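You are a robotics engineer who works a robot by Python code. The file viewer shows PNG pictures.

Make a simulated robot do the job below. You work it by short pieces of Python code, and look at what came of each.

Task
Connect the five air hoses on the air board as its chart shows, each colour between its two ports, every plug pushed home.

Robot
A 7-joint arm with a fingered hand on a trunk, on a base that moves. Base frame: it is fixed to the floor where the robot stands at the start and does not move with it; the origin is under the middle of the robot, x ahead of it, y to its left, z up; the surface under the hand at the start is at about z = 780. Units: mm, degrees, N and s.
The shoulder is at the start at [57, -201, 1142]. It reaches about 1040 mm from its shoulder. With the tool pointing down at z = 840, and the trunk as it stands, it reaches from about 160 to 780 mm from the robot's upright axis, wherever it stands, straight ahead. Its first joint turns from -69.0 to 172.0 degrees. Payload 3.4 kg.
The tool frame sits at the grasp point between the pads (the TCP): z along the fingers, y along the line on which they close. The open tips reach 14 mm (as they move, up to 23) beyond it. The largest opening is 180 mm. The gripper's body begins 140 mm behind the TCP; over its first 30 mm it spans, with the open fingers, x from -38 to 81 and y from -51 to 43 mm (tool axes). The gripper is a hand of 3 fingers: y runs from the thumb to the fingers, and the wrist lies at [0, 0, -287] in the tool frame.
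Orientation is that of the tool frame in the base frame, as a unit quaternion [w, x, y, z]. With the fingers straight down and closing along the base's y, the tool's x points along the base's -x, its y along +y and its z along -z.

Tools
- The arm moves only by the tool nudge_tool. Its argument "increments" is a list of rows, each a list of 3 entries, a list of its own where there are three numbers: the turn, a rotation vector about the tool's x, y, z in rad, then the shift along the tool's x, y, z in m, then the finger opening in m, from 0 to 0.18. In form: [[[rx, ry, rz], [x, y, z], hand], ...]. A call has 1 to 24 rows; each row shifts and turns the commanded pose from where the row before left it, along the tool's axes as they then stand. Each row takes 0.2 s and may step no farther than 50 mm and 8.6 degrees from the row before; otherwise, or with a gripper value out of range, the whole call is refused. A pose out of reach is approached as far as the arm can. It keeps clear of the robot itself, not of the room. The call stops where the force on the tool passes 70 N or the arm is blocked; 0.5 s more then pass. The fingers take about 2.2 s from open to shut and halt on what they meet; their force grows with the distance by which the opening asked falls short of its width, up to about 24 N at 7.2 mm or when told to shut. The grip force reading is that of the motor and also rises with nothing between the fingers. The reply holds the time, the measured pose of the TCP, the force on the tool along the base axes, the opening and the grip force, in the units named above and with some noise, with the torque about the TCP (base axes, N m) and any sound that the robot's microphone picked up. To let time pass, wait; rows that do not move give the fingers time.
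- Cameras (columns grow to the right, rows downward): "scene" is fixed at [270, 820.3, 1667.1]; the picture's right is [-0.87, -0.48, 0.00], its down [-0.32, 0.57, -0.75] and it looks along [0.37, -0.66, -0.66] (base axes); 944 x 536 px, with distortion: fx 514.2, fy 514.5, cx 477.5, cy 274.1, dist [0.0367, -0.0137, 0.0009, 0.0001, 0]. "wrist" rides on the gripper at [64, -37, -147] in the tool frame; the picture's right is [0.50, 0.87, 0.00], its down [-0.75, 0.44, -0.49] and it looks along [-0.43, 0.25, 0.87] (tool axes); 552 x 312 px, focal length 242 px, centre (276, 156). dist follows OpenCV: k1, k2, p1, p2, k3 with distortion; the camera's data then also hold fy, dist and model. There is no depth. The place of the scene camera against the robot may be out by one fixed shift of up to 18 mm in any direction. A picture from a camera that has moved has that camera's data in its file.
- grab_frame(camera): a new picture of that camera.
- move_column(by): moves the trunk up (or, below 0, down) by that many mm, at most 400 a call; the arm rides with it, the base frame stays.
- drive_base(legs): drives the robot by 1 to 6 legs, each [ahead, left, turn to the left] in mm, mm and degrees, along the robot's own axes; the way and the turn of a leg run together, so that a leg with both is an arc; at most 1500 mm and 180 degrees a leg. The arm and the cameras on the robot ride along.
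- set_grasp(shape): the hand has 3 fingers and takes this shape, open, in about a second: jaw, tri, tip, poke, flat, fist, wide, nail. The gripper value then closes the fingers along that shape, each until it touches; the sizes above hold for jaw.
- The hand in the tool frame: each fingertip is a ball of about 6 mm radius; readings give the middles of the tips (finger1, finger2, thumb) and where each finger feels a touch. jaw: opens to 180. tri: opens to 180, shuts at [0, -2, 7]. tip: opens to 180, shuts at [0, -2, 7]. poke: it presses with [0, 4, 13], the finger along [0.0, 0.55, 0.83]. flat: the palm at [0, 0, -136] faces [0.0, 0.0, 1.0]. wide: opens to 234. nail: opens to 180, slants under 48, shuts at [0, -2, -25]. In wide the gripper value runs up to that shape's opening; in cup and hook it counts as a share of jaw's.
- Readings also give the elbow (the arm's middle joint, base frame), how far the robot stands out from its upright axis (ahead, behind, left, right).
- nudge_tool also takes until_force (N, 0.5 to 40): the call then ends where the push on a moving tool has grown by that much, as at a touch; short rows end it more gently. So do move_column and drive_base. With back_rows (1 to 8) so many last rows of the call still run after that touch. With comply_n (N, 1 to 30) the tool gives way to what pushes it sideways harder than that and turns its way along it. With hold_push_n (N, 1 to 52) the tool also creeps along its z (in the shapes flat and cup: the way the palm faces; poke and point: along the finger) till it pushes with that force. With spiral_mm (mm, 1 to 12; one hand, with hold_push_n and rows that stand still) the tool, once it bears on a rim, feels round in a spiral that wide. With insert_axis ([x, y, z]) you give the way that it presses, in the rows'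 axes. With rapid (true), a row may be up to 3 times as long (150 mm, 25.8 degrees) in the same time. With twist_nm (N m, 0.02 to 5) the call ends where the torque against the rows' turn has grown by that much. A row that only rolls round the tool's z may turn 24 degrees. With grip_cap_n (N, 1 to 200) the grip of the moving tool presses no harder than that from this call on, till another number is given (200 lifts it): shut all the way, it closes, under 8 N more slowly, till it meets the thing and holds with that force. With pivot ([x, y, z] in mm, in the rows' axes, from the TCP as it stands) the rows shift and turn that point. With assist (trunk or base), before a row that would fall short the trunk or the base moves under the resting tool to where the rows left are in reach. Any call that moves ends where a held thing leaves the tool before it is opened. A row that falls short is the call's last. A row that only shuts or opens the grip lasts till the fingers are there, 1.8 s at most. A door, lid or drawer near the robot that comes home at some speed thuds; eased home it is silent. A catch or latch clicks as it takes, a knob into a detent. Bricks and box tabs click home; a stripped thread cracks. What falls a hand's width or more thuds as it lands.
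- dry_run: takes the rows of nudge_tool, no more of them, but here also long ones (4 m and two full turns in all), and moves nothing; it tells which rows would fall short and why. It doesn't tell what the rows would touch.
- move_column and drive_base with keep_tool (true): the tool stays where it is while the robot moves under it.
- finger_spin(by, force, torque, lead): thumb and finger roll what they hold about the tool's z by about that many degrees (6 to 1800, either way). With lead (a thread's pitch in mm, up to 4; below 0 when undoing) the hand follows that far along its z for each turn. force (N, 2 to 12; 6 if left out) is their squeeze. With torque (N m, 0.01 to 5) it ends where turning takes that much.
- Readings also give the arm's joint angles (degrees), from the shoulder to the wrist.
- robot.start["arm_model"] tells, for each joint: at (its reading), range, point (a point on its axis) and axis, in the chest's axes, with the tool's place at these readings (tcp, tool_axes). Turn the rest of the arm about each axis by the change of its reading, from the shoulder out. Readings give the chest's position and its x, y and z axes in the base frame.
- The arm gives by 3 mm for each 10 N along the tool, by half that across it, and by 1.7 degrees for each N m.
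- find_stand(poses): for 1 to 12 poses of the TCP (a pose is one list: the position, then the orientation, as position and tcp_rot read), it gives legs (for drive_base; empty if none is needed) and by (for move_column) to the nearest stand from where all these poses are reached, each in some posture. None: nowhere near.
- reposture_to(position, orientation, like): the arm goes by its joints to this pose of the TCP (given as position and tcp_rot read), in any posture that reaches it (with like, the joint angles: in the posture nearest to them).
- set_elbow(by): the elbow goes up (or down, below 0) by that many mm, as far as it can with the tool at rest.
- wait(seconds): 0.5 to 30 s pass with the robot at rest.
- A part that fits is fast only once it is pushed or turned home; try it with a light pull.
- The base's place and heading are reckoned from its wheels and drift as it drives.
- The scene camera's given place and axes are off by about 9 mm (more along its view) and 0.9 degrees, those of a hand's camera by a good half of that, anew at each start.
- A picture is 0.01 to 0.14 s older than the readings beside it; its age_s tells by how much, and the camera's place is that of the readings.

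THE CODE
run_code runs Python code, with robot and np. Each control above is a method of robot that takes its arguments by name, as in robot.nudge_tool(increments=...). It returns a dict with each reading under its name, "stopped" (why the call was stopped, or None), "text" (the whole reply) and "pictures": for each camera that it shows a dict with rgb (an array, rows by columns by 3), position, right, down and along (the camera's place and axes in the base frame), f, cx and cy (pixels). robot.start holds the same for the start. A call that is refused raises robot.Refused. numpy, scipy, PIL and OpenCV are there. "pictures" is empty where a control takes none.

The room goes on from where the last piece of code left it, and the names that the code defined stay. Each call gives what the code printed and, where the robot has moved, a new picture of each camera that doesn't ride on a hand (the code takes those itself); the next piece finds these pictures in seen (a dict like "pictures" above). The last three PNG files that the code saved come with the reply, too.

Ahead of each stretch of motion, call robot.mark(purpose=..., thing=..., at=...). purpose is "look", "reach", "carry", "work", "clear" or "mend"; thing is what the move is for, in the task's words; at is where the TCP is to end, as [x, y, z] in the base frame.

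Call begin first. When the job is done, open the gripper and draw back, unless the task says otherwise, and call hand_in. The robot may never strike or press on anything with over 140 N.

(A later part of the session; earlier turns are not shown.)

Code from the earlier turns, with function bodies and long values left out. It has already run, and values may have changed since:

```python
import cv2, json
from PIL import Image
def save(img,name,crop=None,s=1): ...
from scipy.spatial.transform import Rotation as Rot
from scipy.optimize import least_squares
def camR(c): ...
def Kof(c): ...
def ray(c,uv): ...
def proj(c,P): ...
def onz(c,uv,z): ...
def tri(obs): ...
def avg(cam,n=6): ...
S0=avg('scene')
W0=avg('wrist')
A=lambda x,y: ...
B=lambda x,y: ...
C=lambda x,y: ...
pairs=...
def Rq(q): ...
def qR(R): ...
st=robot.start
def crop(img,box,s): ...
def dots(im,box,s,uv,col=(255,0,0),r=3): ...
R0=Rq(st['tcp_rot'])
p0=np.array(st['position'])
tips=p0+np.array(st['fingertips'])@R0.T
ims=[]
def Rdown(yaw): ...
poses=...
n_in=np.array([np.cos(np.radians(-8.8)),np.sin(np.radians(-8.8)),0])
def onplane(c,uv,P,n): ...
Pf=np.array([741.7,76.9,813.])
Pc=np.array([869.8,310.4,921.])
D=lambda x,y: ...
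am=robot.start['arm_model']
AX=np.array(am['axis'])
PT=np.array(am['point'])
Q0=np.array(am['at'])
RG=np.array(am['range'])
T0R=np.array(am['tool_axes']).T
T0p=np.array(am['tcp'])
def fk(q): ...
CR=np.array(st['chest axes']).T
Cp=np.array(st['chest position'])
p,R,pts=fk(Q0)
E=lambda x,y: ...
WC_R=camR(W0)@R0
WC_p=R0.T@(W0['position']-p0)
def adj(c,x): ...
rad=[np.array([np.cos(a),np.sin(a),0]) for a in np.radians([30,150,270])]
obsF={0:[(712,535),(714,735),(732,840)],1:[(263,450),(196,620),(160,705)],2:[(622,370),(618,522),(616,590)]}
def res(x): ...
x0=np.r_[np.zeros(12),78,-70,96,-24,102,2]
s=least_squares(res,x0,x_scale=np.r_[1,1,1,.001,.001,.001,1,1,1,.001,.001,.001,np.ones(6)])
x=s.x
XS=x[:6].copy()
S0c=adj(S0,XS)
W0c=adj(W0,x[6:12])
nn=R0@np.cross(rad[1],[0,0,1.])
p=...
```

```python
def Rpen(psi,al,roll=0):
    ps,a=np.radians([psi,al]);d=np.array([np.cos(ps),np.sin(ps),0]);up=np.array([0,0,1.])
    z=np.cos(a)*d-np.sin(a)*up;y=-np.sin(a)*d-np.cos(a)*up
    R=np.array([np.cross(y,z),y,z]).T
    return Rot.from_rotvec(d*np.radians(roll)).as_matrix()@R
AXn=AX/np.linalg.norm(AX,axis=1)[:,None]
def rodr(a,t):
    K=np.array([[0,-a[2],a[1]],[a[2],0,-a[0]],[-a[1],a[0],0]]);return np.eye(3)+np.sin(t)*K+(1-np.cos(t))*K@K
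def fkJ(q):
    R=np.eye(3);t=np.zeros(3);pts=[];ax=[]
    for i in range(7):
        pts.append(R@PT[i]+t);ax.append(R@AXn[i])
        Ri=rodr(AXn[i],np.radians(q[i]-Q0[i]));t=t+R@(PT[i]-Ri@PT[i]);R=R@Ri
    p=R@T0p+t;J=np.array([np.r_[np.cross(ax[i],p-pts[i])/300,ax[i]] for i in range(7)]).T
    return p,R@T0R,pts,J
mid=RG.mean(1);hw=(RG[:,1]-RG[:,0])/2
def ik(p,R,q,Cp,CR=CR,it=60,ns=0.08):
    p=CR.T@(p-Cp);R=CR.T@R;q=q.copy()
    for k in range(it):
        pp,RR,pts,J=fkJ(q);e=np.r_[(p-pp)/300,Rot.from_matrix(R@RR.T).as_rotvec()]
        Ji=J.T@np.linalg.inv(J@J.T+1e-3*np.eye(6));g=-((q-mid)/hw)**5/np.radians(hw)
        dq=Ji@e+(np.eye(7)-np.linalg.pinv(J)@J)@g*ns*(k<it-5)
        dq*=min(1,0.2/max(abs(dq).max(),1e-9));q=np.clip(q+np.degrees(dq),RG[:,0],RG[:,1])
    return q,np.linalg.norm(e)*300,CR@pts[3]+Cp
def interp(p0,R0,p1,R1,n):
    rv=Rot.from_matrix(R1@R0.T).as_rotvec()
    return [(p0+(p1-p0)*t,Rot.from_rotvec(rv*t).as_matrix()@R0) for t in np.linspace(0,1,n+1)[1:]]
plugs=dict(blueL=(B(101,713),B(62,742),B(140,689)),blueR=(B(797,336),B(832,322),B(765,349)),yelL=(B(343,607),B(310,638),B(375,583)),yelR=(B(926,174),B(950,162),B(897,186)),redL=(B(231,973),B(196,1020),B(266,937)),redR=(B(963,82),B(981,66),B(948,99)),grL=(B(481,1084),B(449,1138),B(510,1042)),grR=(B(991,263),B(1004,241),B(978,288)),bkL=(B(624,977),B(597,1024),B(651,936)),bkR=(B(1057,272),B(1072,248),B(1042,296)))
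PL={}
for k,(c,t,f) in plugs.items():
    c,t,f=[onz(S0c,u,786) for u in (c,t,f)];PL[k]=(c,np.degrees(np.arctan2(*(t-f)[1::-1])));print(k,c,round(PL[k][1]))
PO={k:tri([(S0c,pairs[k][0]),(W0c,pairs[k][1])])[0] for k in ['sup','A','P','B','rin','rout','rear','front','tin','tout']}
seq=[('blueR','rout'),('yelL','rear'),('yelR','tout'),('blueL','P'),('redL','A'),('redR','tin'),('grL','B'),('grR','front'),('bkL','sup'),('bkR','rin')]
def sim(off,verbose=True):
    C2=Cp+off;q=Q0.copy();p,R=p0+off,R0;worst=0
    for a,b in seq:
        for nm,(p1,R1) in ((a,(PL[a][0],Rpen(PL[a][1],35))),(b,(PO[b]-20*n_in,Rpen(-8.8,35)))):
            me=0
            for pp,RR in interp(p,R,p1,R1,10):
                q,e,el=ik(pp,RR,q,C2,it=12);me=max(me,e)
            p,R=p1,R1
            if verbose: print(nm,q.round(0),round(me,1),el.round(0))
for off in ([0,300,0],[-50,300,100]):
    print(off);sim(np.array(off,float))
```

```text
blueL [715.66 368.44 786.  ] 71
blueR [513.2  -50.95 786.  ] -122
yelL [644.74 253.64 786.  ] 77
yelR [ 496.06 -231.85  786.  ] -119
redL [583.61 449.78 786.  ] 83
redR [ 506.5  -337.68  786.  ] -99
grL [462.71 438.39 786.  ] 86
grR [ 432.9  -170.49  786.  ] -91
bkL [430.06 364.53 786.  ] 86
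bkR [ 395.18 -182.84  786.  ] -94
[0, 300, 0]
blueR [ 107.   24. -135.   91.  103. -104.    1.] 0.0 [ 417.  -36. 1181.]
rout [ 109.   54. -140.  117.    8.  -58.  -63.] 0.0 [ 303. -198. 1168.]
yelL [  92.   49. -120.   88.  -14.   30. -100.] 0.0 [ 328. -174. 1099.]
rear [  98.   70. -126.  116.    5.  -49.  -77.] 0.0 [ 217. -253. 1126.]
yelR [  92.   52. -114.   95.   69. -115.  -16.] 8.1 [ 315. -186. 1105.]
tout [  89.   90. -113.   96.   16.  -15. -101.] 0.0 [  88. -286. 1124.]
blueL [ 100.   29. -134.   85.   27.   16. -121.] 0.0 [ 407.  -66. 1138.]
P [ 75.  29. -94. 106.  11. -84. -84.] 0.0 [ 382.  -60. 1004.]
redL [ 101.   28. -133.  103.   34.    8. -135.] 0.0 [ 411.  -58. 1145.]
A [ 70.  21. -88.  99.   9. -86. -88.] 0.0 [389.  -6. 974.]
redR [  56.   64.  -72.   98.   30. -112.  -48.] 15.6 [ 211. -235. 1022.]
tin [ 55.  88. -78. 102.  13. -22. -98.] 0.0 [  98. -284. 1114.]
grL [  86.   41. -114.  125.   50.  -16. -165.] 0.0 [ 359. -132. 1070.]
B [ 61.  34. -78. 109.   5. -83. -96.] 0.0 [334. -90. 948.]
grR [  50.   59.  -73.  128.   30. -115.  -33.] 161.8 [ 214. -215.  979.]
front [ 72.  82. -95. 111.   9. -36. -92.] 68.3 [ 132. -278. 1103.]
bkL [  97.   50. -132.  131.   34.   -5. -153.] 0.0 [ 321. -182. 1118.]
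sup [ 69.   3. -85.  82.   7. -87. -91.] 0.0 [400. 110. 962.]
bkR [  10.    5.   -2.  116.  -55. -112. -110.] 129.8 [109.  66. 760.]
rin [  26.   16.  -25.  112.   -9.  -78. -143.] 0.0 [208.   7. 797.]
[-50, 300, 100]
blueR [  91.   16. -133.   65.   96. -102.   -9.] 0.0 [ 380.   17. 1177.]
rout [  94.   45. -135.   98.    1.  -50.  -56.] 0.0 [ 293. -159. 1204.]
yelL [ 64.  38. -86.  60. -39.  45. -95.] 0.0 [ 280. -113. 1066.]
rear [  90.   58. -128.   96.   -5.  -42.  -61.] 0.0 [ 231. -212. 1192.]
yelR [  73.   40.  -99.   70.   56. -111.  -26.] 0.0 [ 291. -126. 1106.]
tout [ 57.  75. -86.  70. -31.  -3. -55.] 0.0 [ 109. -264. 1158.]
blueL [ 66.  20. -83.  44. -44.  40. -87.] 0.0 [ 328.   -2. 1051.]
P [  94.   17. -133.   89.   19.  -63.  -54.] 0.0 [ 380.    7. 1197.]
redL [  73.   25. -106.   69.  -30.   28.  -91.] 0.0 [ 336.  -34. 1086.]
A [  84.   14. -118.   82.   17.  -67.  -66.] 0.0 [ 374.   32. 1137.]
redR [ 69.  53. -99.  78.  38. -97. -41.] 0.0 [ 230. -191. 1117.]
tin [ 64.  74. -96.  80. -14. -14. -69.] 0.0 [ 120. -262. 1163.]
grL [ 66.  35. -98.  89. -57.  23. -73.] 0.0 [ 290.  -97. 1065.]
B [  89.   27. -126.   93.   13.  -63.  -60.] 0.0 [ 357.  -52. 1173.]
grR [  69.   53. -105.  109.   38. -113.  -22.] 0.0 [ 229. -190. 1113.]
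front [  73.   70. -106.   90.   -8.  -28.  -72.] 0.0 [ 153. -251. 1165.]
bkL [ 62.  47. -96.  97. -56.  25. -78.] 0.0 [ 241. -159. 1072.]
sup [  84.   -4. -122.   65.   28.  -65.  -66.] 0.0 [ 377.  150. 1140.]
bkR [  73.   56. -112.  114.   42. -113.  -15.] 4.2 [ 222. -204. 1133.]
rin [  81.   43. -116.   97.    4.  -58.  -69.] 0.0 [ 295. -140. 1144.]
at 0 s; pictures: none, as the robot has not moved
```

```python
import time
seq=[('blueR','rout'),('yelL','rear'),('yelR','tout'),('blueL','P'),('redR','tin'),('redL','A'),('grL','B'),('grR','front'),('bkR','rin'),('bkL','sup')]
def sim(off,verbose=False,dy=0):
    C2=Cp+off;q=Q0.copy();p,R=p0+off,R0;Q=[];me=0;els=[]
    for a,b in seq:
        for nm,(p1,R1) in ((a,(PL[a][0],Rpen(PL[a][1]+(dy if a[-1]=='L' else -dy),35))),(b,(PO[b]-20*n_in,Rpen(-8.8,35)))):
            for pp,RR in interp(p,R,p1,R1,8):
                q,e,el=ik(pp,RR,q,C2,it=9,ns=.15);me=max(me,e)
            p,R=p1,R1;Q.append(q);els.append(el)
            if verbose: print(nm,q.round(0),round(e,1),el.round(0))
    Q=np.array(Q);return (np.minimum(Q-RG[:,0],RG[:,1]-Q).min(0)).round(0),round(me,1),np.array(els)[:,2].min().round(),Q[:,3].min().round()
for x in (-40,20,80):
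  for y in (300,380):
    for z in (120,200,260):
        print(x,y,z,sim(np.array([x,y,z],float),dy=10))
```

```text
-40 300 120 (array([69., 20.,  6., 20.,  0.,  3., 23.]), np.float64(48.4), np.float64(1059.0), np.float64(22.0))
-40 300 200 (array([1., 0., 0., 0., 0., 0., 0.]), np.float64(1854.7), np.float64(987.0), np.float64(2.0))
-40 300 260 (array([20.,  0.,  0.,  0.,  0., 12.,  0.]), np.float64(1704.5), np.float64(1032.0), np.float64(2.0))
-40 380 120 (array([67., 33.,  2., 20.,  0.,  8., 33.]), np.float64(54.7), np.float64(1059.0), np.float64(22.0))
-40 380 200 (array([60., 14.,  0.,  0.,  0.,  0.,  0.]), np.float64(1656.9), np.float64(970.0), np.float64(2.0))
-40 380 260 (array([ 6.,  0., 19.,  0., 39.,  5.,  0.]), np.float64(1876.8), np.float64(1034.0), np.float64(2.0))
20 300 120 (array([70., 24.,  3., 37.,  0.,  1., 18.]), np.float64(82.5), np.float64(1051.0), np.float64(54.0))
20 300 200 (array([75., 22.,  2., 36.,  0.,  8., 14.]), np.float64(266.6), np.float64(1011.0), np.float64(38.0))
20 300 260 (array([73.,  0.,  0.,  0.,  0.,  0.,  0.]), np.float64(1495.9), np.float64(1026.0), np.float64(2.0))
20 380 120 (array([67., 36.,  0., 40.,  0.,  6., 28.]), np.float64(117.4), np.float64(982.0), np.float64(48.0))
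20 380 200 (array([79., 35.,  3., 35.,  0., 12., 27.]), np.float64(233.7), np.float64(989.0), np.float64(37.0))
20 380 260 (array([0., 0., 6., 0., 0., 0., 0.]), np.float64(1844.1), np.float64(1158.0), np.float64(2.0))
80 300 120 (array([71., 26.,  3., 28.,  0.,  0., 11.]), np.float64(136.4), np.float64(1014.0), np.float64(71.0))
80 300 200 (array([72., 26.,  0., 33.,  0.,  0.,  7.]), np.float64(441.5), np.float64(956.0), np.float64(58.0))
80 300 260 (array([61.,  0.,  1., 42.,  0.,  5., 44.]), np.float64(662.3), np.float64(1018.0), np.float64(44.0))
80 380 120 (array([68., 40.,  0., 28.,  0.,  1., 23.]), np.float64(131.0), np.float64(997.0), np.float64(67.0))
80 380 200 (array([64.,  0.,  1., 35.,  0.,  8., 43.]), np.float64(757.3), np.float64(955.0), np.float64(58.0))
80 380 260 (array([65.,  0.,  3., 42.,  0., 15., 61.]), np.float64(637.7), np.float64(1019.0), np.float64(44.0))
at 0 s; pictures: none, as the robot has not moved
```

```python
def ik(p,R,q,Cp,CR=CR,it=60,ns=0.08):
    p=CR.T@(p-Cp);R=CR.T@R;q=q.copy()
    for k in range(it):
        pp,RR,pts,J=fkJ(q);e=np.r_[(p-pp)/300,Rot.from_matrix(R@RR.T).as_rotvec()]
        u=(q-mid)/hw; W=np.diag(np.clip(1-u**8,0.02,1))
        Ji=W@J.T@np.linalg.inv(J@W@J.T+3e-4*np.eye(6));g=-(u)**7/np.radians(hw)
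        dn=(np.eye(7)-np.linalg.pinv(J)@J)@g*ns*(k<it-4);dn*=min(1,0.02/max(abs(dn).max(),1e-9))
        dq=Ji@e; dq*=min(1,0.15/max(abs(dq).max(),1e-9));q=np.clip(q+np.degrees(dq+dn),RG[:,0],RG[:,1])
    return q,np.linalg.norm(e)*300,CR@pts[3]+Cp
def sim(off,verbose=False,dy=0):
    C2=Cp+off;q=Q0.copy();p,R=p0+off,R0;Q=[];me=0;els=[]
    for a,b in seq:
        for nm,(p1,R1) in ((a,(PL[a][0],Rpen(PL[a][1]+(dy if a[-1]=='L' else -dy),35))),(b,(PO[b]-20*n_in,Rpen(-8.8,35)))):
            for pp,RR in interp(p,R,p1,R1,14):
                q,e,el=ik(pp,RR,q,C2,it=7,ns=.15);me=max(me,e)
            p,R=p1,R1;Q.append(q);els.append(el)
            if verbose: print(nm,q.round(0),round(e,1),el.round(0))
    Q=np.array(Q);return (np.minimum(Q-RG[:,0],RG[:,1]-Q).min(0)).round(0),round(me,1),np.array(els)[:,2].min().round(),Q[:,3].min().round()
for x in (-20,40):
  for y in (300,380):
    for z in (120,200):
        print(x,y,z,sim(np.array([x,y,z],float),dy=10))
sim(np.array([10,350,170.]),True,10)
```

```text
-20 300 120 (array([68., 21.,  3., 31.,  1.,  4., 19.]), np.float64(34.6), np.float64(1040.0), np.float64(33.0))
-20 300 200 (array([78.,  0.,  0.,  0.,  0.,  0.,  0.]), np.float64(1245.6), np.float64(961.0), np.float64(2.0))
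-20 380 120 (array([66., 33.,  0., 31.,  0.,  9., 29.]), np.float64(25.1), np.float64(1042.0), np.float64(33.0))
-20 380 200 (array([76.,  0.,  0.,  2.,  0., 18.,  0.]), np.float64(729.5), np.float64(963.0), np.float64(4.0))
40 300 120 (array([71.,  0.,  6., 30.,  0.,  0., 32.]), np.float64(1188.0), np.float64(905.0), np.float64(60.0))
40 300 200 (array([64.,  0.,  4., 40.,  0.,  9., 23.]), np.float64(693.0), np.float64(957.0), np.float64(42.0))
40 380 120 (array([61., 35.,  0., 36.,  0.,  4., 24.]), np.float64(91.1), np.float64(1045.0), np.float64(61.0))
40 380 200 (array([67.,  0.,  4., 43.,  0., 10., 31.]), np.float64(693.5), np.float64(955.0), np.float64(45.0))
blueR [  83.   22. -131.   62.   95.  -98.   -4.] 0.0 [ 418.   29. 1201.]
rout [  82.   53. -131.   96.  -13.  -49.  -51.] 0.0 [ 305. -144. 1227.]
yelL [  47.   34.  -57.   48.  -60.   66. -105.] 0.0 [ 298.  -41. 1066.]
rear [  66.   65. -109.   93.  -20.  -37.  -59.] 0.0 [ 226. -187. 1204.]
yelR [  60.   40.  -86.   58.   50. -107.  -27.] 0.0 [ 319.  -75. 1122.]
tout [  67.   76. -100.   62. -118.   -4.   39.] 32.5 [ 166. -217. 1234.]
blueL [  86.   12. -140.   41. -156.  -48.   64.] 0.0 [ 437.   92. 1215.]
P [  87.   23. -117.   89. -163.   65.  112.] 0.0 [ 424.   23. 1233.]
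redR [  72.   49. -103.   48. -132.   84.  128.] 0.0 [ 317. -119. 1189.]
tin [  60.   75.  -87.   71. -150.    3.   64.] 0.0 [ 174. -214. 1234.]
redL [  92.   12. -141.   66. -155.  -37.   54.] 0.0 [ 445.   90. 1253.]
A [  81.   19. -108.   84. -164.   68.  105.] 0.0 [ 424.   52. 1200.]
grL [  93.   20. -140.   88. -152.  -24.   41.] 0.0 [ 434.   35. 1263.]
B [  16.  -23.   27.   99. -164.   43.  -31.] 103.0 [153. 286. 960.]
grR [ 16. -12.  23.  84. -69. -80. -94.] 0.0 [156. 217. 941.]
front [   5.   45.  -11.   91.   16.  -31. -145.] 0.0 [  90. -118. 1033.]
bkR [  9.  -2.  12.  89. -57. -92. -89.] 0.0 [111. 154. 927.]
rin [  15.   21.  -26.   96.  -15.  -51. -132.] 0.0 [147.  24. 954.]
bkL [  80.   44. -136.  102.   10.   19. -147.] 0.0 [ 340. -103. 1204.]
sup [  41.   -0.  -63.   67.  -24.  -67. -101.] 0.0 [294. 180. 999.]
at 0 s; pictures: none, as the robot has not moved
```

```python
VIEWS=[]
def rd(r): return {k:v for k,v in r.items() if k not in('pictures','text')}
def snap(r,name,n=4,scene=True):
    w=avg('wrist',n);w['name']=name;w['p']=np.array(r['position'],float);w['R']=Rq(r['tcp_rot']);w['r']=rd(r)
    if scene: w['S']=avg('scene',n)
    VIEWS.append(w);return w
W0['name']='start';W0['p']=p0;W0['R']=R0;W0['r']=rd(st);W0['S']=S0;VIEWS.append(W0)
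robot.mark(purpose='reach',thing='blue hose, right plug',at=[513,-51,790])
r=robot.drive_base(legs=[[0,340,0]]);print(r['text'])
snap(r,'drove')
r=robot.move_column(by=120);print(r['text'])
w=snap(r,'raised')
save(VIEWS[1]['rgb'],'a.png',None,2.5);save(w['rgb'],'b.png',None,2.5)
```

```text
clock: 2.4
position: [569.4, 306.6, 1263.8]
tcp_rot: [-0.001, -0.002, 1.0, 0.001]
contact_force: [-0.6, -0.8, 0.1]
wrist_torque: [0.01, 0.04, -0.02]
grip_width: 179.9
grasp_force: 0.0
shape: jaw
fingertips: [[83.1, 47.9, 6.5], [-82.8, 47.8, 7.2], [0.5, -95.6, 6.9]]
joint angles: [137.4, 18.1, -85.7, 73.0, 124.5, -115.1, -25.5]
elbow: [347.4, 64.0, 1385.4]
trunk travel left (down, up): [-250.0, 292.0]
robot x, y, heading: [5.6, 351.9, 0.3]
stands out: [659.0, 259.0, 260.0, 369.0]
chest position: [43.6, 349.7, 1144.6]
chest axes: [[0.9918, 0.0075, -0.1273], [-0.0072, 1.0, 0.0026], [0.1273, -0.0017, 0.9919]]
clock: 4.6
position: [570.1, 308.1, 1383.7]
tcp_rot: [0.0, -0.002, 1.0, 0.001]
contact_force: [0.0, 0.2, 0.1]
wrist_torque: [-0.01, 0.01, 0.02]
grip_width: 179.9
grasp_force: 0.0
shape: jaw
fingertips: [[83.1, 47.9, 6.5], [-82.8, 47.8, 7.2], [0.5, -95.6, 6.9]]
joint angles: [131.4, 14.6, -88.2, 65.5, 122.4, -115.1, -30.9]
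elbow: [323.6, 91.5, 1504.7]
trunk travel left (down, up): [-370.0, 172.0]
robot x, y, heading: [5.5, 352.0, 0.3]
stands out: [659.0, 259.0, 260.0, 344.0]
chest position: [14.1, 349.5, 1261.8]
chest axes: [[0.9995, 0.0073, -0.0301], [-0.0073, 1.0, 0.0026], [0.0301, -0.0024, 0.9995]]
at 5 s; pictures: scene, a.png, b.png
```

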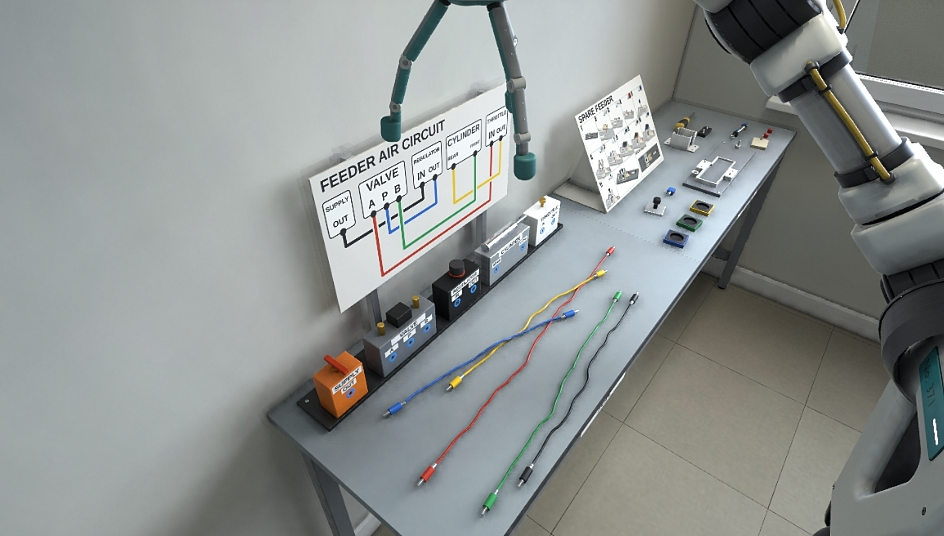

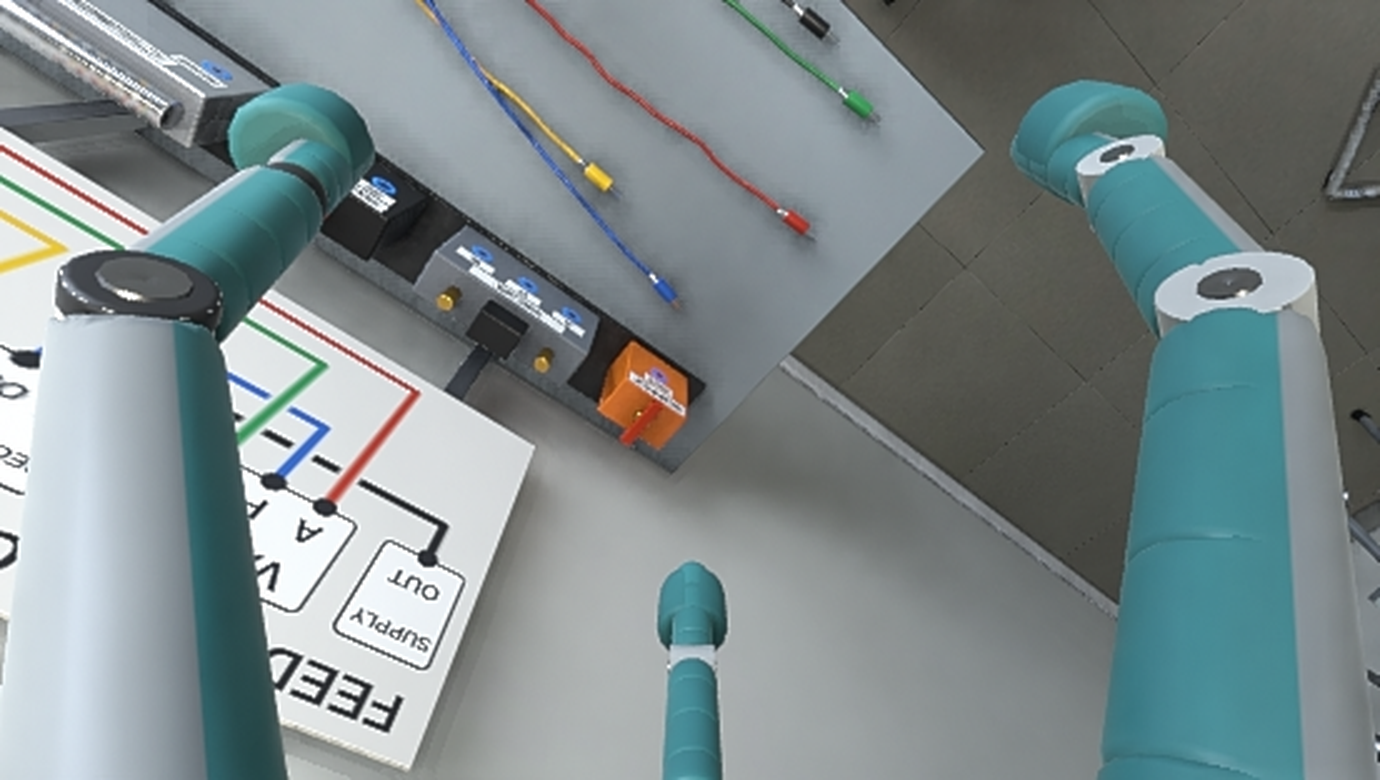

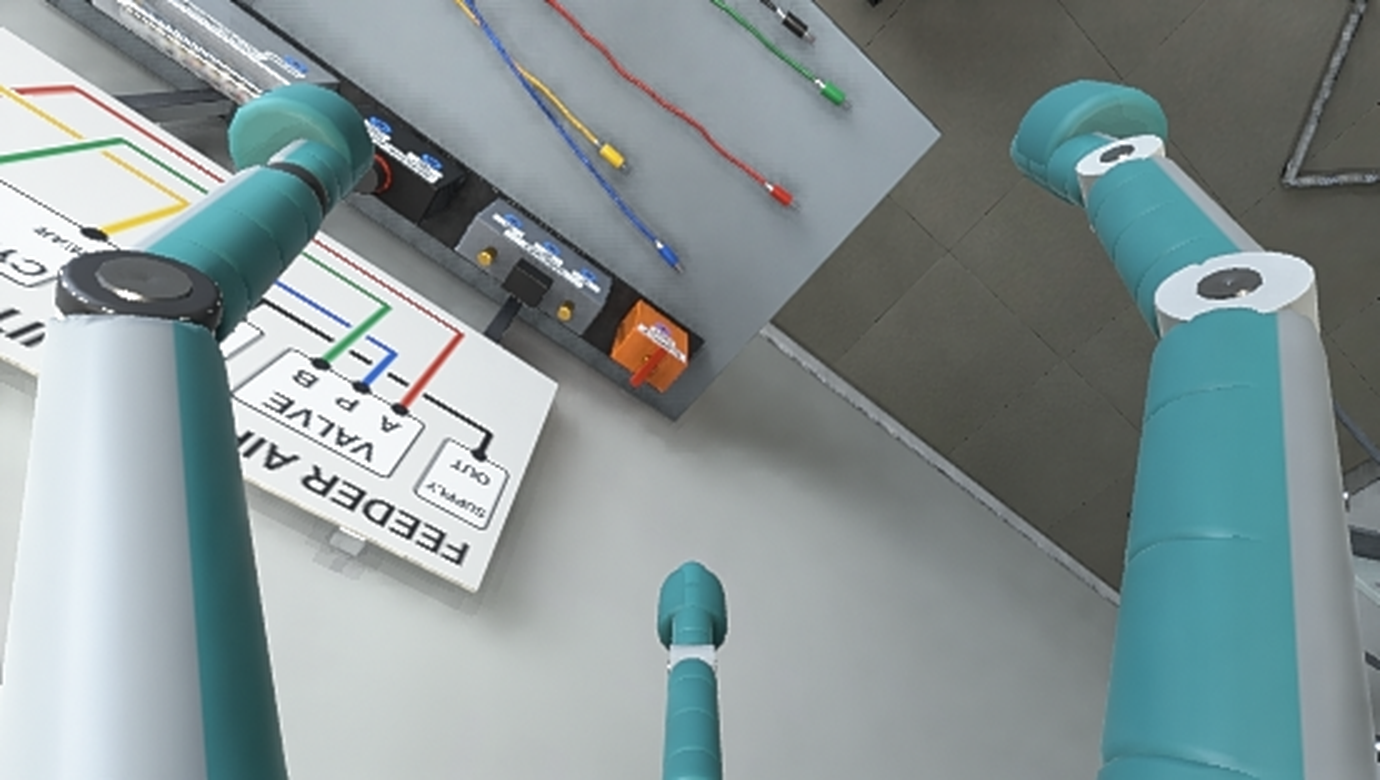

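```python
from scipy.interpolate import CubicSpline, PchipInterpolator
ST={'p':np.array(r['position'],float),'R':Rq(r['tcp_rot']),'g':180.,'r':r}
def rows_from(poses,p=None,R=None):
    p=ST['p'] if p is None else p;R=ST['R'] if R is None else R;rows=[]
    for p1,R1,g in poses:
        rows.append([[float(v) for v in Rot.from_matrix(R.T@R1).as_rotvec()],[float(v) for v in R.T@(p1-p)/1000],float(g)/1000]);p,R=p1,R1
    return rows
def path(vias,step=44,ang=7.5,nmin=2,ease=True,start=None):
    # vias: (p,R,g); smooth curve from the present pose through them
    V=[start or (ST['p'],ST['R'],ST['g'])]+list(vias)
    Rm=V[len(V)//2][1]
    X=np.array([np.r_[v[0],Rot.from_matrix(v[1]@Rm.T).as_rotvec(),v[2]] for v in V])
    d=[max(np.linalg.norm(b[:3]-a[:3])/step,np.degrees(np.linalg.norm(b[3:6]-a[3:6]))/ang,abs(b[6]-a[6])/16,.05) for a,b in zip(X,X[1:])]
    s=np.r_[0,np.cumsum(d)];f=PchipInterpolator(s,X)
    ss=np.linspace(0,s[-1],400);Y=f(ss)
    Rs=Rot.from_rotvec(Y[:,3:6])
    dd=np.maximum.reduce([np.linalg.norm(np.diff(Y[:,:3],axis=0),axis=1)/step,np.degrees((Rs[1:]*Rs[:-1].inv()).magnitude())/ang,abs(np.diff(Y[:,6]))/16])+1e-9
    L=np.r_[0,np.cumsum(dd)]
    n=max(nmin,int(np.ceil(L[-1]+(1.2 if ease else 0))))
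    wts=np.ones(n)
    if ease and n>=3: wts[0]=.5;wts[-1]=.35
    if ease and n>=5: wts[-2]=.8
    while L[-1]/wts.sum()>1.08: wts=np.insert(wts,len(wts)//2,1.)
    Z=f(np.interp(np.cumsum(wts)/wts.sum()*L[-1],L,ss))
    return [(z[:3],Rot.from_rotvec(z[3:6]).as_matrix()@Rm,z[6]) for z in Z]
def brief(r):
    print('t',r['clock'],'stop',r['stopped'],'p',r['position'],'F',r['contact_force'],'T',r['wrist_torque'],'w',r['grip_width'],'gf',r['grasp_force'],'q',r['joint angles'],'el',r['elbow'])
    ex={k:v for k,v in r.items() if k not in ('clock','stopped','position','contact_force','wrist_torque','grip_width','grasp_force','joint angles','elbow','pictures','text','tcp_rot','shape','trunk travel left (down, up)','robot x, y, heading','stands out','chest position','chest axes')}
    print('   ',ex)
def go(poses,quiet=False,**kw):
    for i in range(0,len(poses),24):
        ch=poses[i:i+24]
        r=robot.nudge_tool(increments=rows_from(ch),**kw)
        pm,Rm=np.array(r['position'],float),Rq(r['tcp_rot'])
        dp=pm-ch[-1][0];dr=np.degrees(Rot.from_matrix(Rm@ch[-1][1].T).as_rotvec())
        ST.update(p=pm,R=Rm,g=ch[-1][2],r=r)
        if not quiet: brief(r);print('    miss',dp,dr)
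        if r['stopped']: break
    return r
def dry(poses):
    k=max(1,int(np.ceil(len(poses)/24)));ps=poses[::-1][::k][::-1]
    print(len(poses),'rows;',robot.dry_run(increments=rows_from(ps))['text'])
def mysim(poses,q=None):
    r=ST['r'];q=np.array(r['joint angles'],float) if q is None else q
    for p,R,g in poses:
        q,e,el=ik(p,R,q,np.array(r['chest position']),np.array(r['chest axes']).T,it=10,ns=.1)
    return q.round(),round(e,1),el.round()
UP=np.array([0,0,1.])
c,psi=PL['blueR'];Rg=Rpen(psi,35)
mid1=c-Rg[:,2]*130+UP*90
P1=path([(mid1,Rg,60)])
dry(P1);dry(path([(mid1,Rg,60),(c,Rg,40)]))
Ri=Rpen(-8.8,35)
dry(path([(mid1,Rg,60),(c,Rg,40),(c+UP*80,Rg,40),(PO['rout']-60*n_in,Ri,40)]))
print(mid1,mysim(P1))
```

```text
13 rows; every row is in reach
fingertips at the last pose, as now bent (base frame): [[509.0, 103.0, 909.0], [650.0, 14.0, 909.0], [535.0, -11.0, 1027.0]]
18 rows; every row is in reach
fingertips at the last pose, as now bent (base frame): [[452.0, 13.0, 745.0], [592.0, -76.0, 745.0], [478.0, -101.0, 863.0]]
35 rows; every row is in reach
fingertips at the last pose, as now bent (base frame): [[639.0, -46.0, 782.0], [665.0, 118.0, 782.0], [734.0, 23.0, 900.0]]
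[570.35  38.9  950.56] (array([ 100.,   13., -135.,   69.,  106., -109.,  -12.]), np.float64(0.0), array([ 411.,   92., 1297.]))
at 5 s; pictures: scene
```

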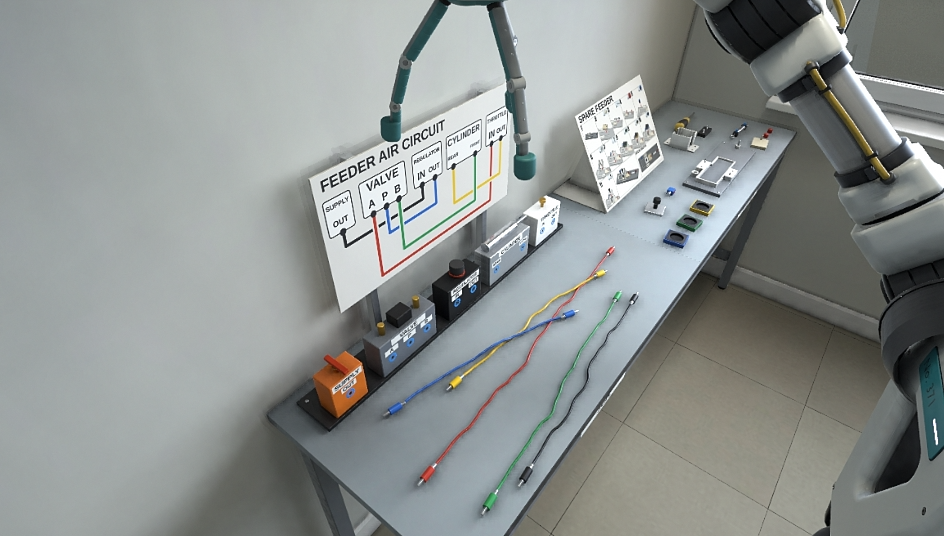

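```python
robot.mark(purpose='reach',thing='blue hose, right plug',at=[513,-51,790])
r=go(P1)
w=snap(r,'blueR_far')
save(w['rgb'],'a.png',None,2.5)
u,v=proj(S0c,w['p'])[0].astype(int)
save(w['S']['rgb'],'b.png',(u-130,v-110,u+70,v+70),6)
```

```text
t 8.5 stop None p [568.8, 39.1, 953.4] F [0.9, 0.3, 0.2] T [0.03, 0.0, -0.05] w 59.3 gf 0.1 q [101.3, 11.6, -138.0, 70.1, 108.8, -106.5, -11.0] el [411.2, 98.6, 1314.5]
    {'fingertips': [[31.1, 18.5, 6.8], [-31.1, 17.8, 7.7], [0.5, -35.9, 7.5]], "joints allow a turn about the tool's z of": [180.0, -160.0]}
    miss [-1.55  0.2   2.84] [ 0.08  0.07 -0.06]
at 9 s; pictures: scene, a.png, b.png
```

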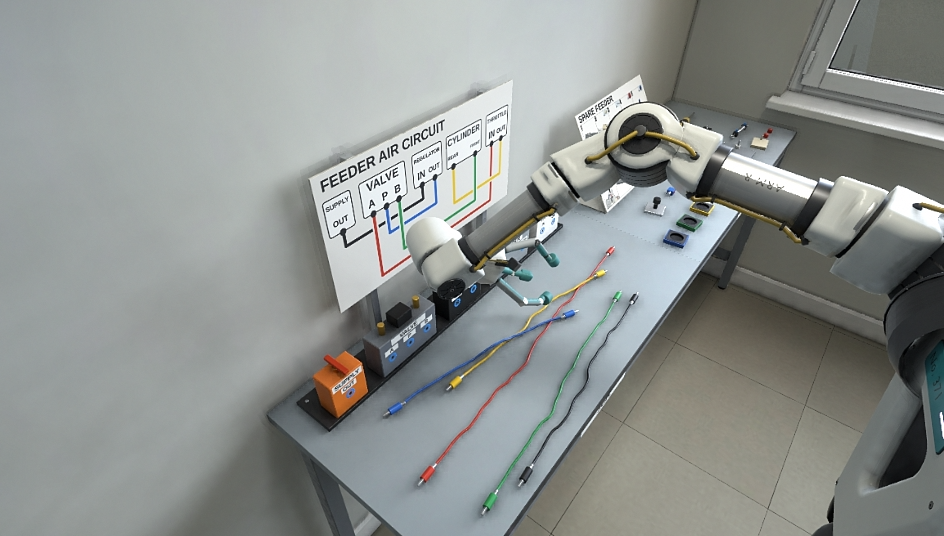

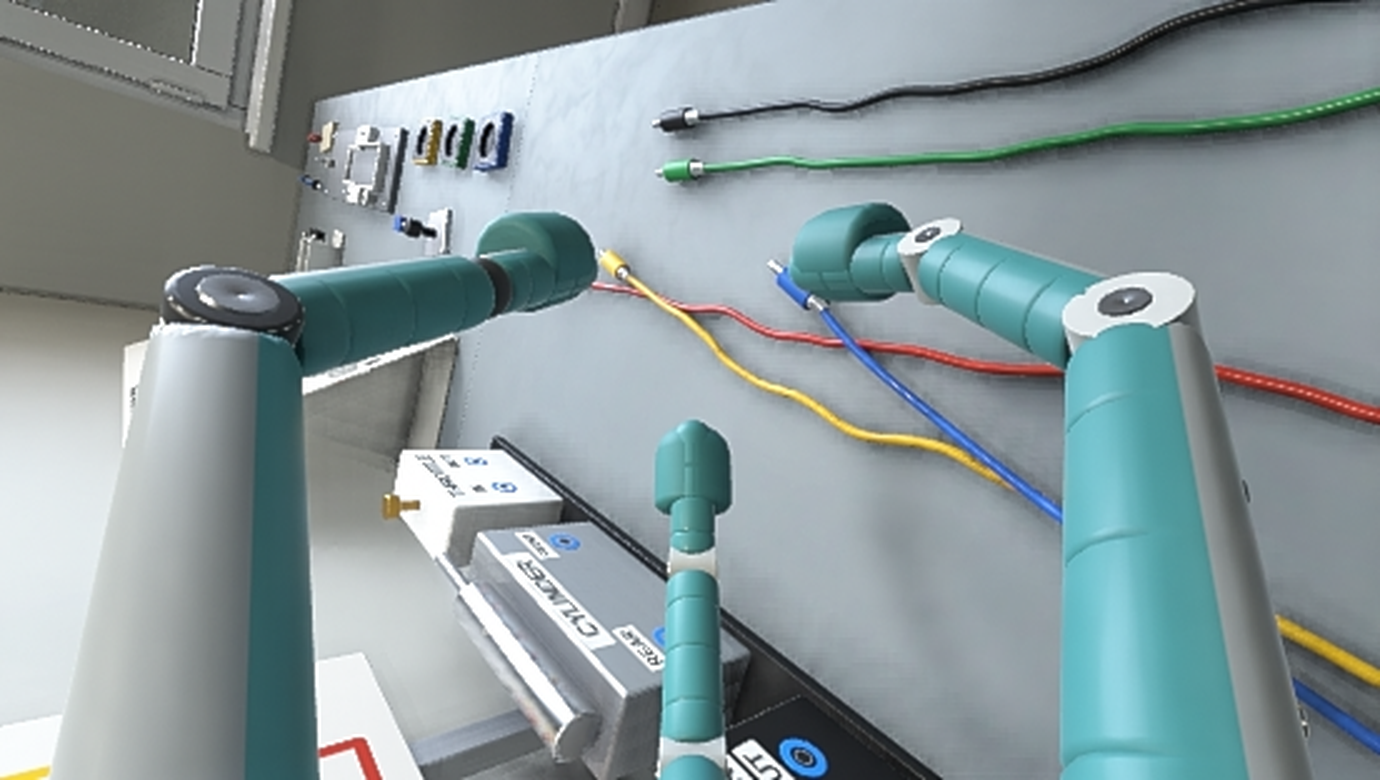

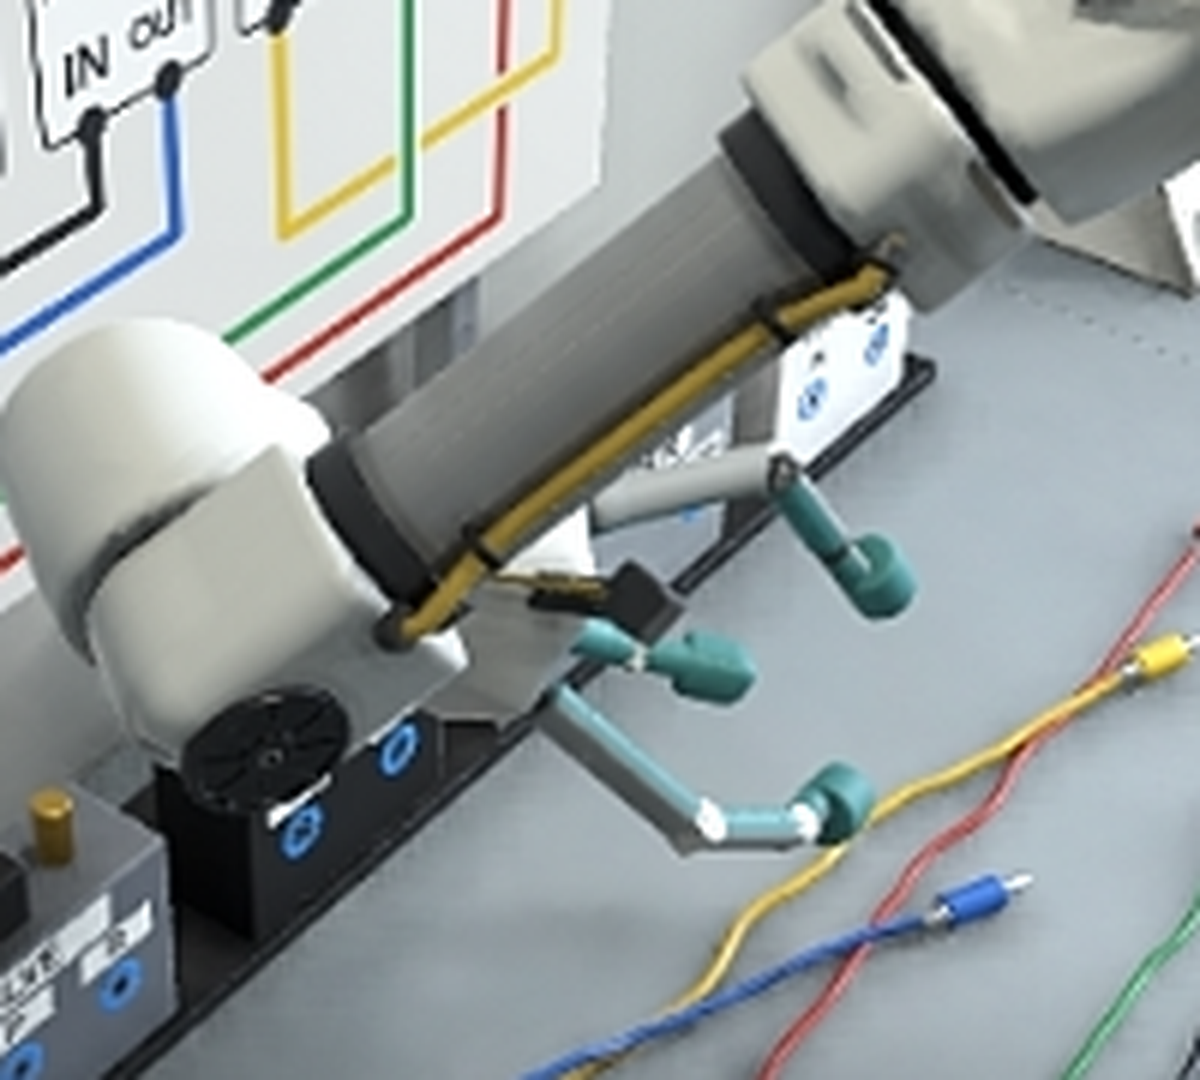

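```python
def avg(cam,n=6):
    fs=[robot.grab_frame(camera=cam)['pictures'][cam] for _ in range(n)]
    c=dict(fs[-1]); c['rgb']=np.mean([f['rgb'].astype(float) for f in fs],0).round().astype(np.uint8)
    c['ps']=np.array([f['position'] for f in fs]);c['position']=c['ps'].mean(0)
    M=np.mean([camR(f) for f in fs],0);U,_,Vt=np.linalg.svd(M);c['right'],c['down'],c['along']=U@Vt
    c['als']=np.array([f['along'] for f in fs])
    return c
w2=avg('wrist',8);print(w2['ps'],w2['als']*1000,w['position'])
for v in VIEWS: print(v['name'],v['R'].T@(v['position']-v['p']),np.degrees(Rot.from_matrix((camR(v)@v['R']).T@WC_R).as_rotvec()))
print(np.abs(w2['rgb'].astype(int)-w['rgb']).mean())
def sheet(c,pts,h=14,s=10,cols=6):
    tiles=[]
    img=cv2.copyMakeBorder(c['rgb'],60,60,60,60,cv2.BORDER_CONSTANT)
    for k,uv in pts.items():
        u,v=np.round(uv).astype(int)
        if not(-10<u<c['rgb'].shape[1]+10 and -10<v<c['rgb'].shape[0]+10): continue
        box=(u-h+60,v-h+60,u+h+60,v+h+60);im=crop(img,box,s);dots(im,box,s,[np.array(uv)+60],(255,0,255),2)
        cv2.putText(im,f'{k} {u-h},{v-h}',(2,14),0,.5,(255,255,0),1);tiles.append(im)
    while len(tiles)%cols: tiles.append(np.zeros_like(tiles[0]))
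    return np.vstack([np.hstack(tiles[i:i+cols]) for i in range(0,len(tiles),cols)])
feat=dict(PO);feat.update({k:v[0] for k,v in PL.items()})
Image.fromarray(sheet(w2,{k:proj(w2,P)[0] for k,P in feat.items()},20,6)).save('a.png')
```

```text
[[ 569.1  159.1 1067.5]
 [ 569.1  159.1 1067.5]
 [ 569.1  159.1 1067.5]
 [ 569.1  159.1 1067.5]
 [ 569.1  159.1 1067.5]
 [ 569.1  159.1 1067.5]
 [ 569.1  159.1 1067.5]
 [ 569.1  159.1 1067.5]] [[  52.2 -710.4 -701.8]
 [  52.2 -710.4 -701.8]
 [  52.2 -710.4 -701.8]
 [  52.2 -710.4 -701.8]
 [  52.2 -710.4 -701.8]
 [  52.2 -710.4 -701.8]
 [  52.2 -710.4 -701.8]
 [  52.2 -710.4 -701.8]] [ 569.1  159.1 1067.5]
start [  64.89  -35.81 -146.24] [0. 0. 0.]
drove [  62.74  -36.95 -147.65] [-0.17  0.06 -0.05]
raised [  64.04  -35.95 -146.17] [ 0.03 -0.07 -0.06]
blueR_far [  64.45  -35.17 -148.42] [-0.01 -0.06  0.08]
0.9426522048804657
at 9 s; pictures: a.png
```

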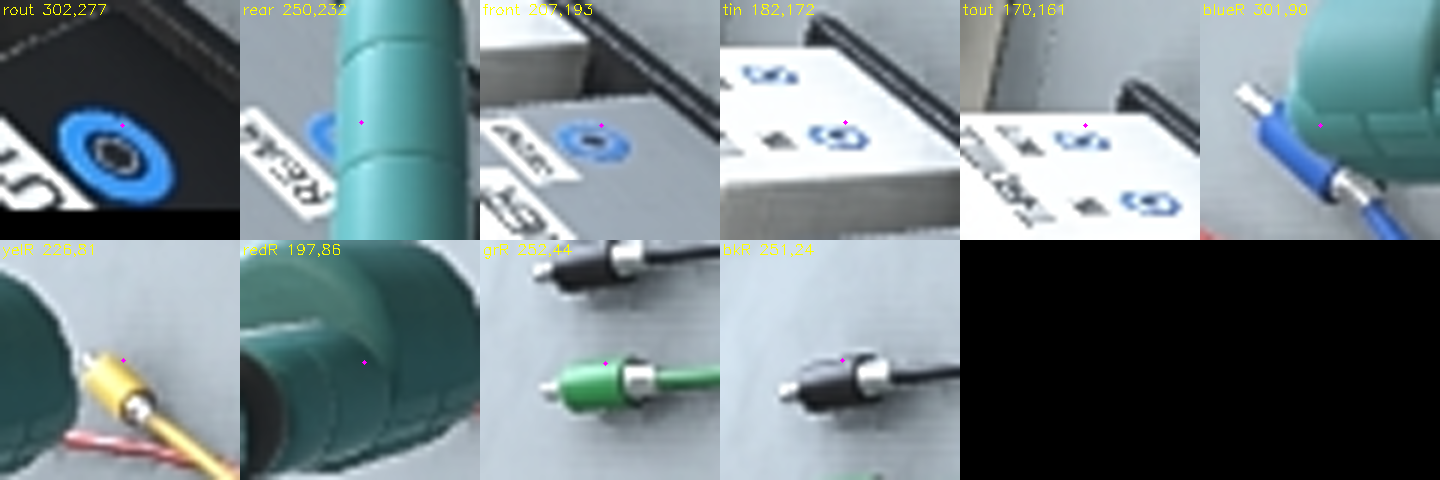

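```python
def colscore(img,col):
    f=img.astype(np.float32);R_,G_,B_=f[...,0],f[...,1],f[...,2];m=f.max(-1)+12
    if col=='ring': return np.minimum(B_-R_,(B_-G_)*2.2)/255*2
    if col=='blue': return np.minimum(B_-R_,(B_-G_)*1.5)/m
    if col=='red': return np.minimum(R_-G_,R_-B_)/m
    if col=='yel': return np.minimum(R_-B_,G_-B_)/m
    if col=='gr': return np.minimum(G_-R_,(G_-B_)*1.6)/m
    if col=='bk': return np.clip(1-f.max(-1)/150,0,1)
def blob(c,uv,col,rpx,opn=0,s=8):
    h=int(rpx*1.6+6);u,v=np.round(uv).astype(int)
    if not(2<u<c['rgb'].shape[1]-3 and 2<v<c['rgb'].shape[0]-3): return None
    img=cv2.copyMakeBorder(c['rgb'],80,80,80,80,cv2.BORDER_CONSTANT,value=(160,160,160))
    im=crop(img,(u-h+80,v-h+80,u+h+80,v+h+80),s);sc_=colscore(im,col)
    th=max(np.percentile(sc_,99)*.5,.15);m=(sc_>th).astype(np.uint8)
    if col=='ring': m=cv2.morphologyEx(m,cv2.MORPH_CLOSE,np.ones((s+1,s+1),np.uint8))
    if opn: k=int(opn*s)|1;m=cv2.morphologyEx(m,cv2.MORPH_OPEN,cv2.getStructuringElement(cv2.MORPH_ELLIPSE,(k,k)))
    cs,_=cv2.findContours(m,cv2.RETR_EXTERNAL,cv2.CHAIN_APPROX_NONE);best=None
    for cn in cs:
        hl=cv2.convexHull(cn);M=cv2.moments(hl)
        if M['m00']<.4*(rpx*s)**2: continue
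        p=np.array([(M['m10']/M['m00']+.5)/s-.5+u-h,(M['m01']/M['m00']+.5)/s-.5+v-h])
        if best is None or np.linalg.norm(p-uv)<np.linalg.norm(best-uv): best=p
    return best
def colof(k): return 'ring' if k in PO else k[:-1]
VIEWS[3]=dict(w2,**{k:w[k] for k in('name','p','R','r','S')})
OBS={}
tiles=[]
for nm,c,cc in [('scene',S0,S0c)]+[(v['name'],v,v) for v in VIEWS]:
    o={}
    for k,P in feat.items():
        uv=proj(cc,P)[0];z=(P-cc['position'])@cc['along']
        if z<50: continue
        px=c['f']/z
        b=blob(c,uv,colof(k),9*px,0 if k in PO else 9*px)
        if b is not None: o[k]=b
    OBS[nm]=o
    tiles.append(sheet(c,o,10,8,10))
Image.fromarray(np.vstack(tiles)).save('a.png');print({k:list(v) for k,v in OBS.items()})
```

```text
{'scene': ['sup', 'A', 'P', 'B', 'rin', 'rout', 'rear', 'front', 'tin', 'tout', 'blueL', 'blueR', 'yelL', 'yelR', 'redL', 'redR', 'grL', 'grR', 'bkL'], 'start': ['A', 'P', 'B', 'rin', 'rout', 'rear', 'front', 'tin', 'tout', 'blueL', 'blueR', 'yelL', 'redL', 'grL'], 'drove': ['sup', 'A', 'P', 'B', 'rin', 'rout', 'rear', 'blueL', 'yelL', 'redL', 'grL', 'bkL'], 'raised': ['A', 'P', 'B', 'rin', 'rout', 'rear', 'blueL', 'yelL', 'redL', 'grL'], 'blueR_far': ['rout', 'rear', 'front', 'tin', 'tout', 'yelR', 'grR', 'bkR']}
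at 9 s; pictures: a.png
```

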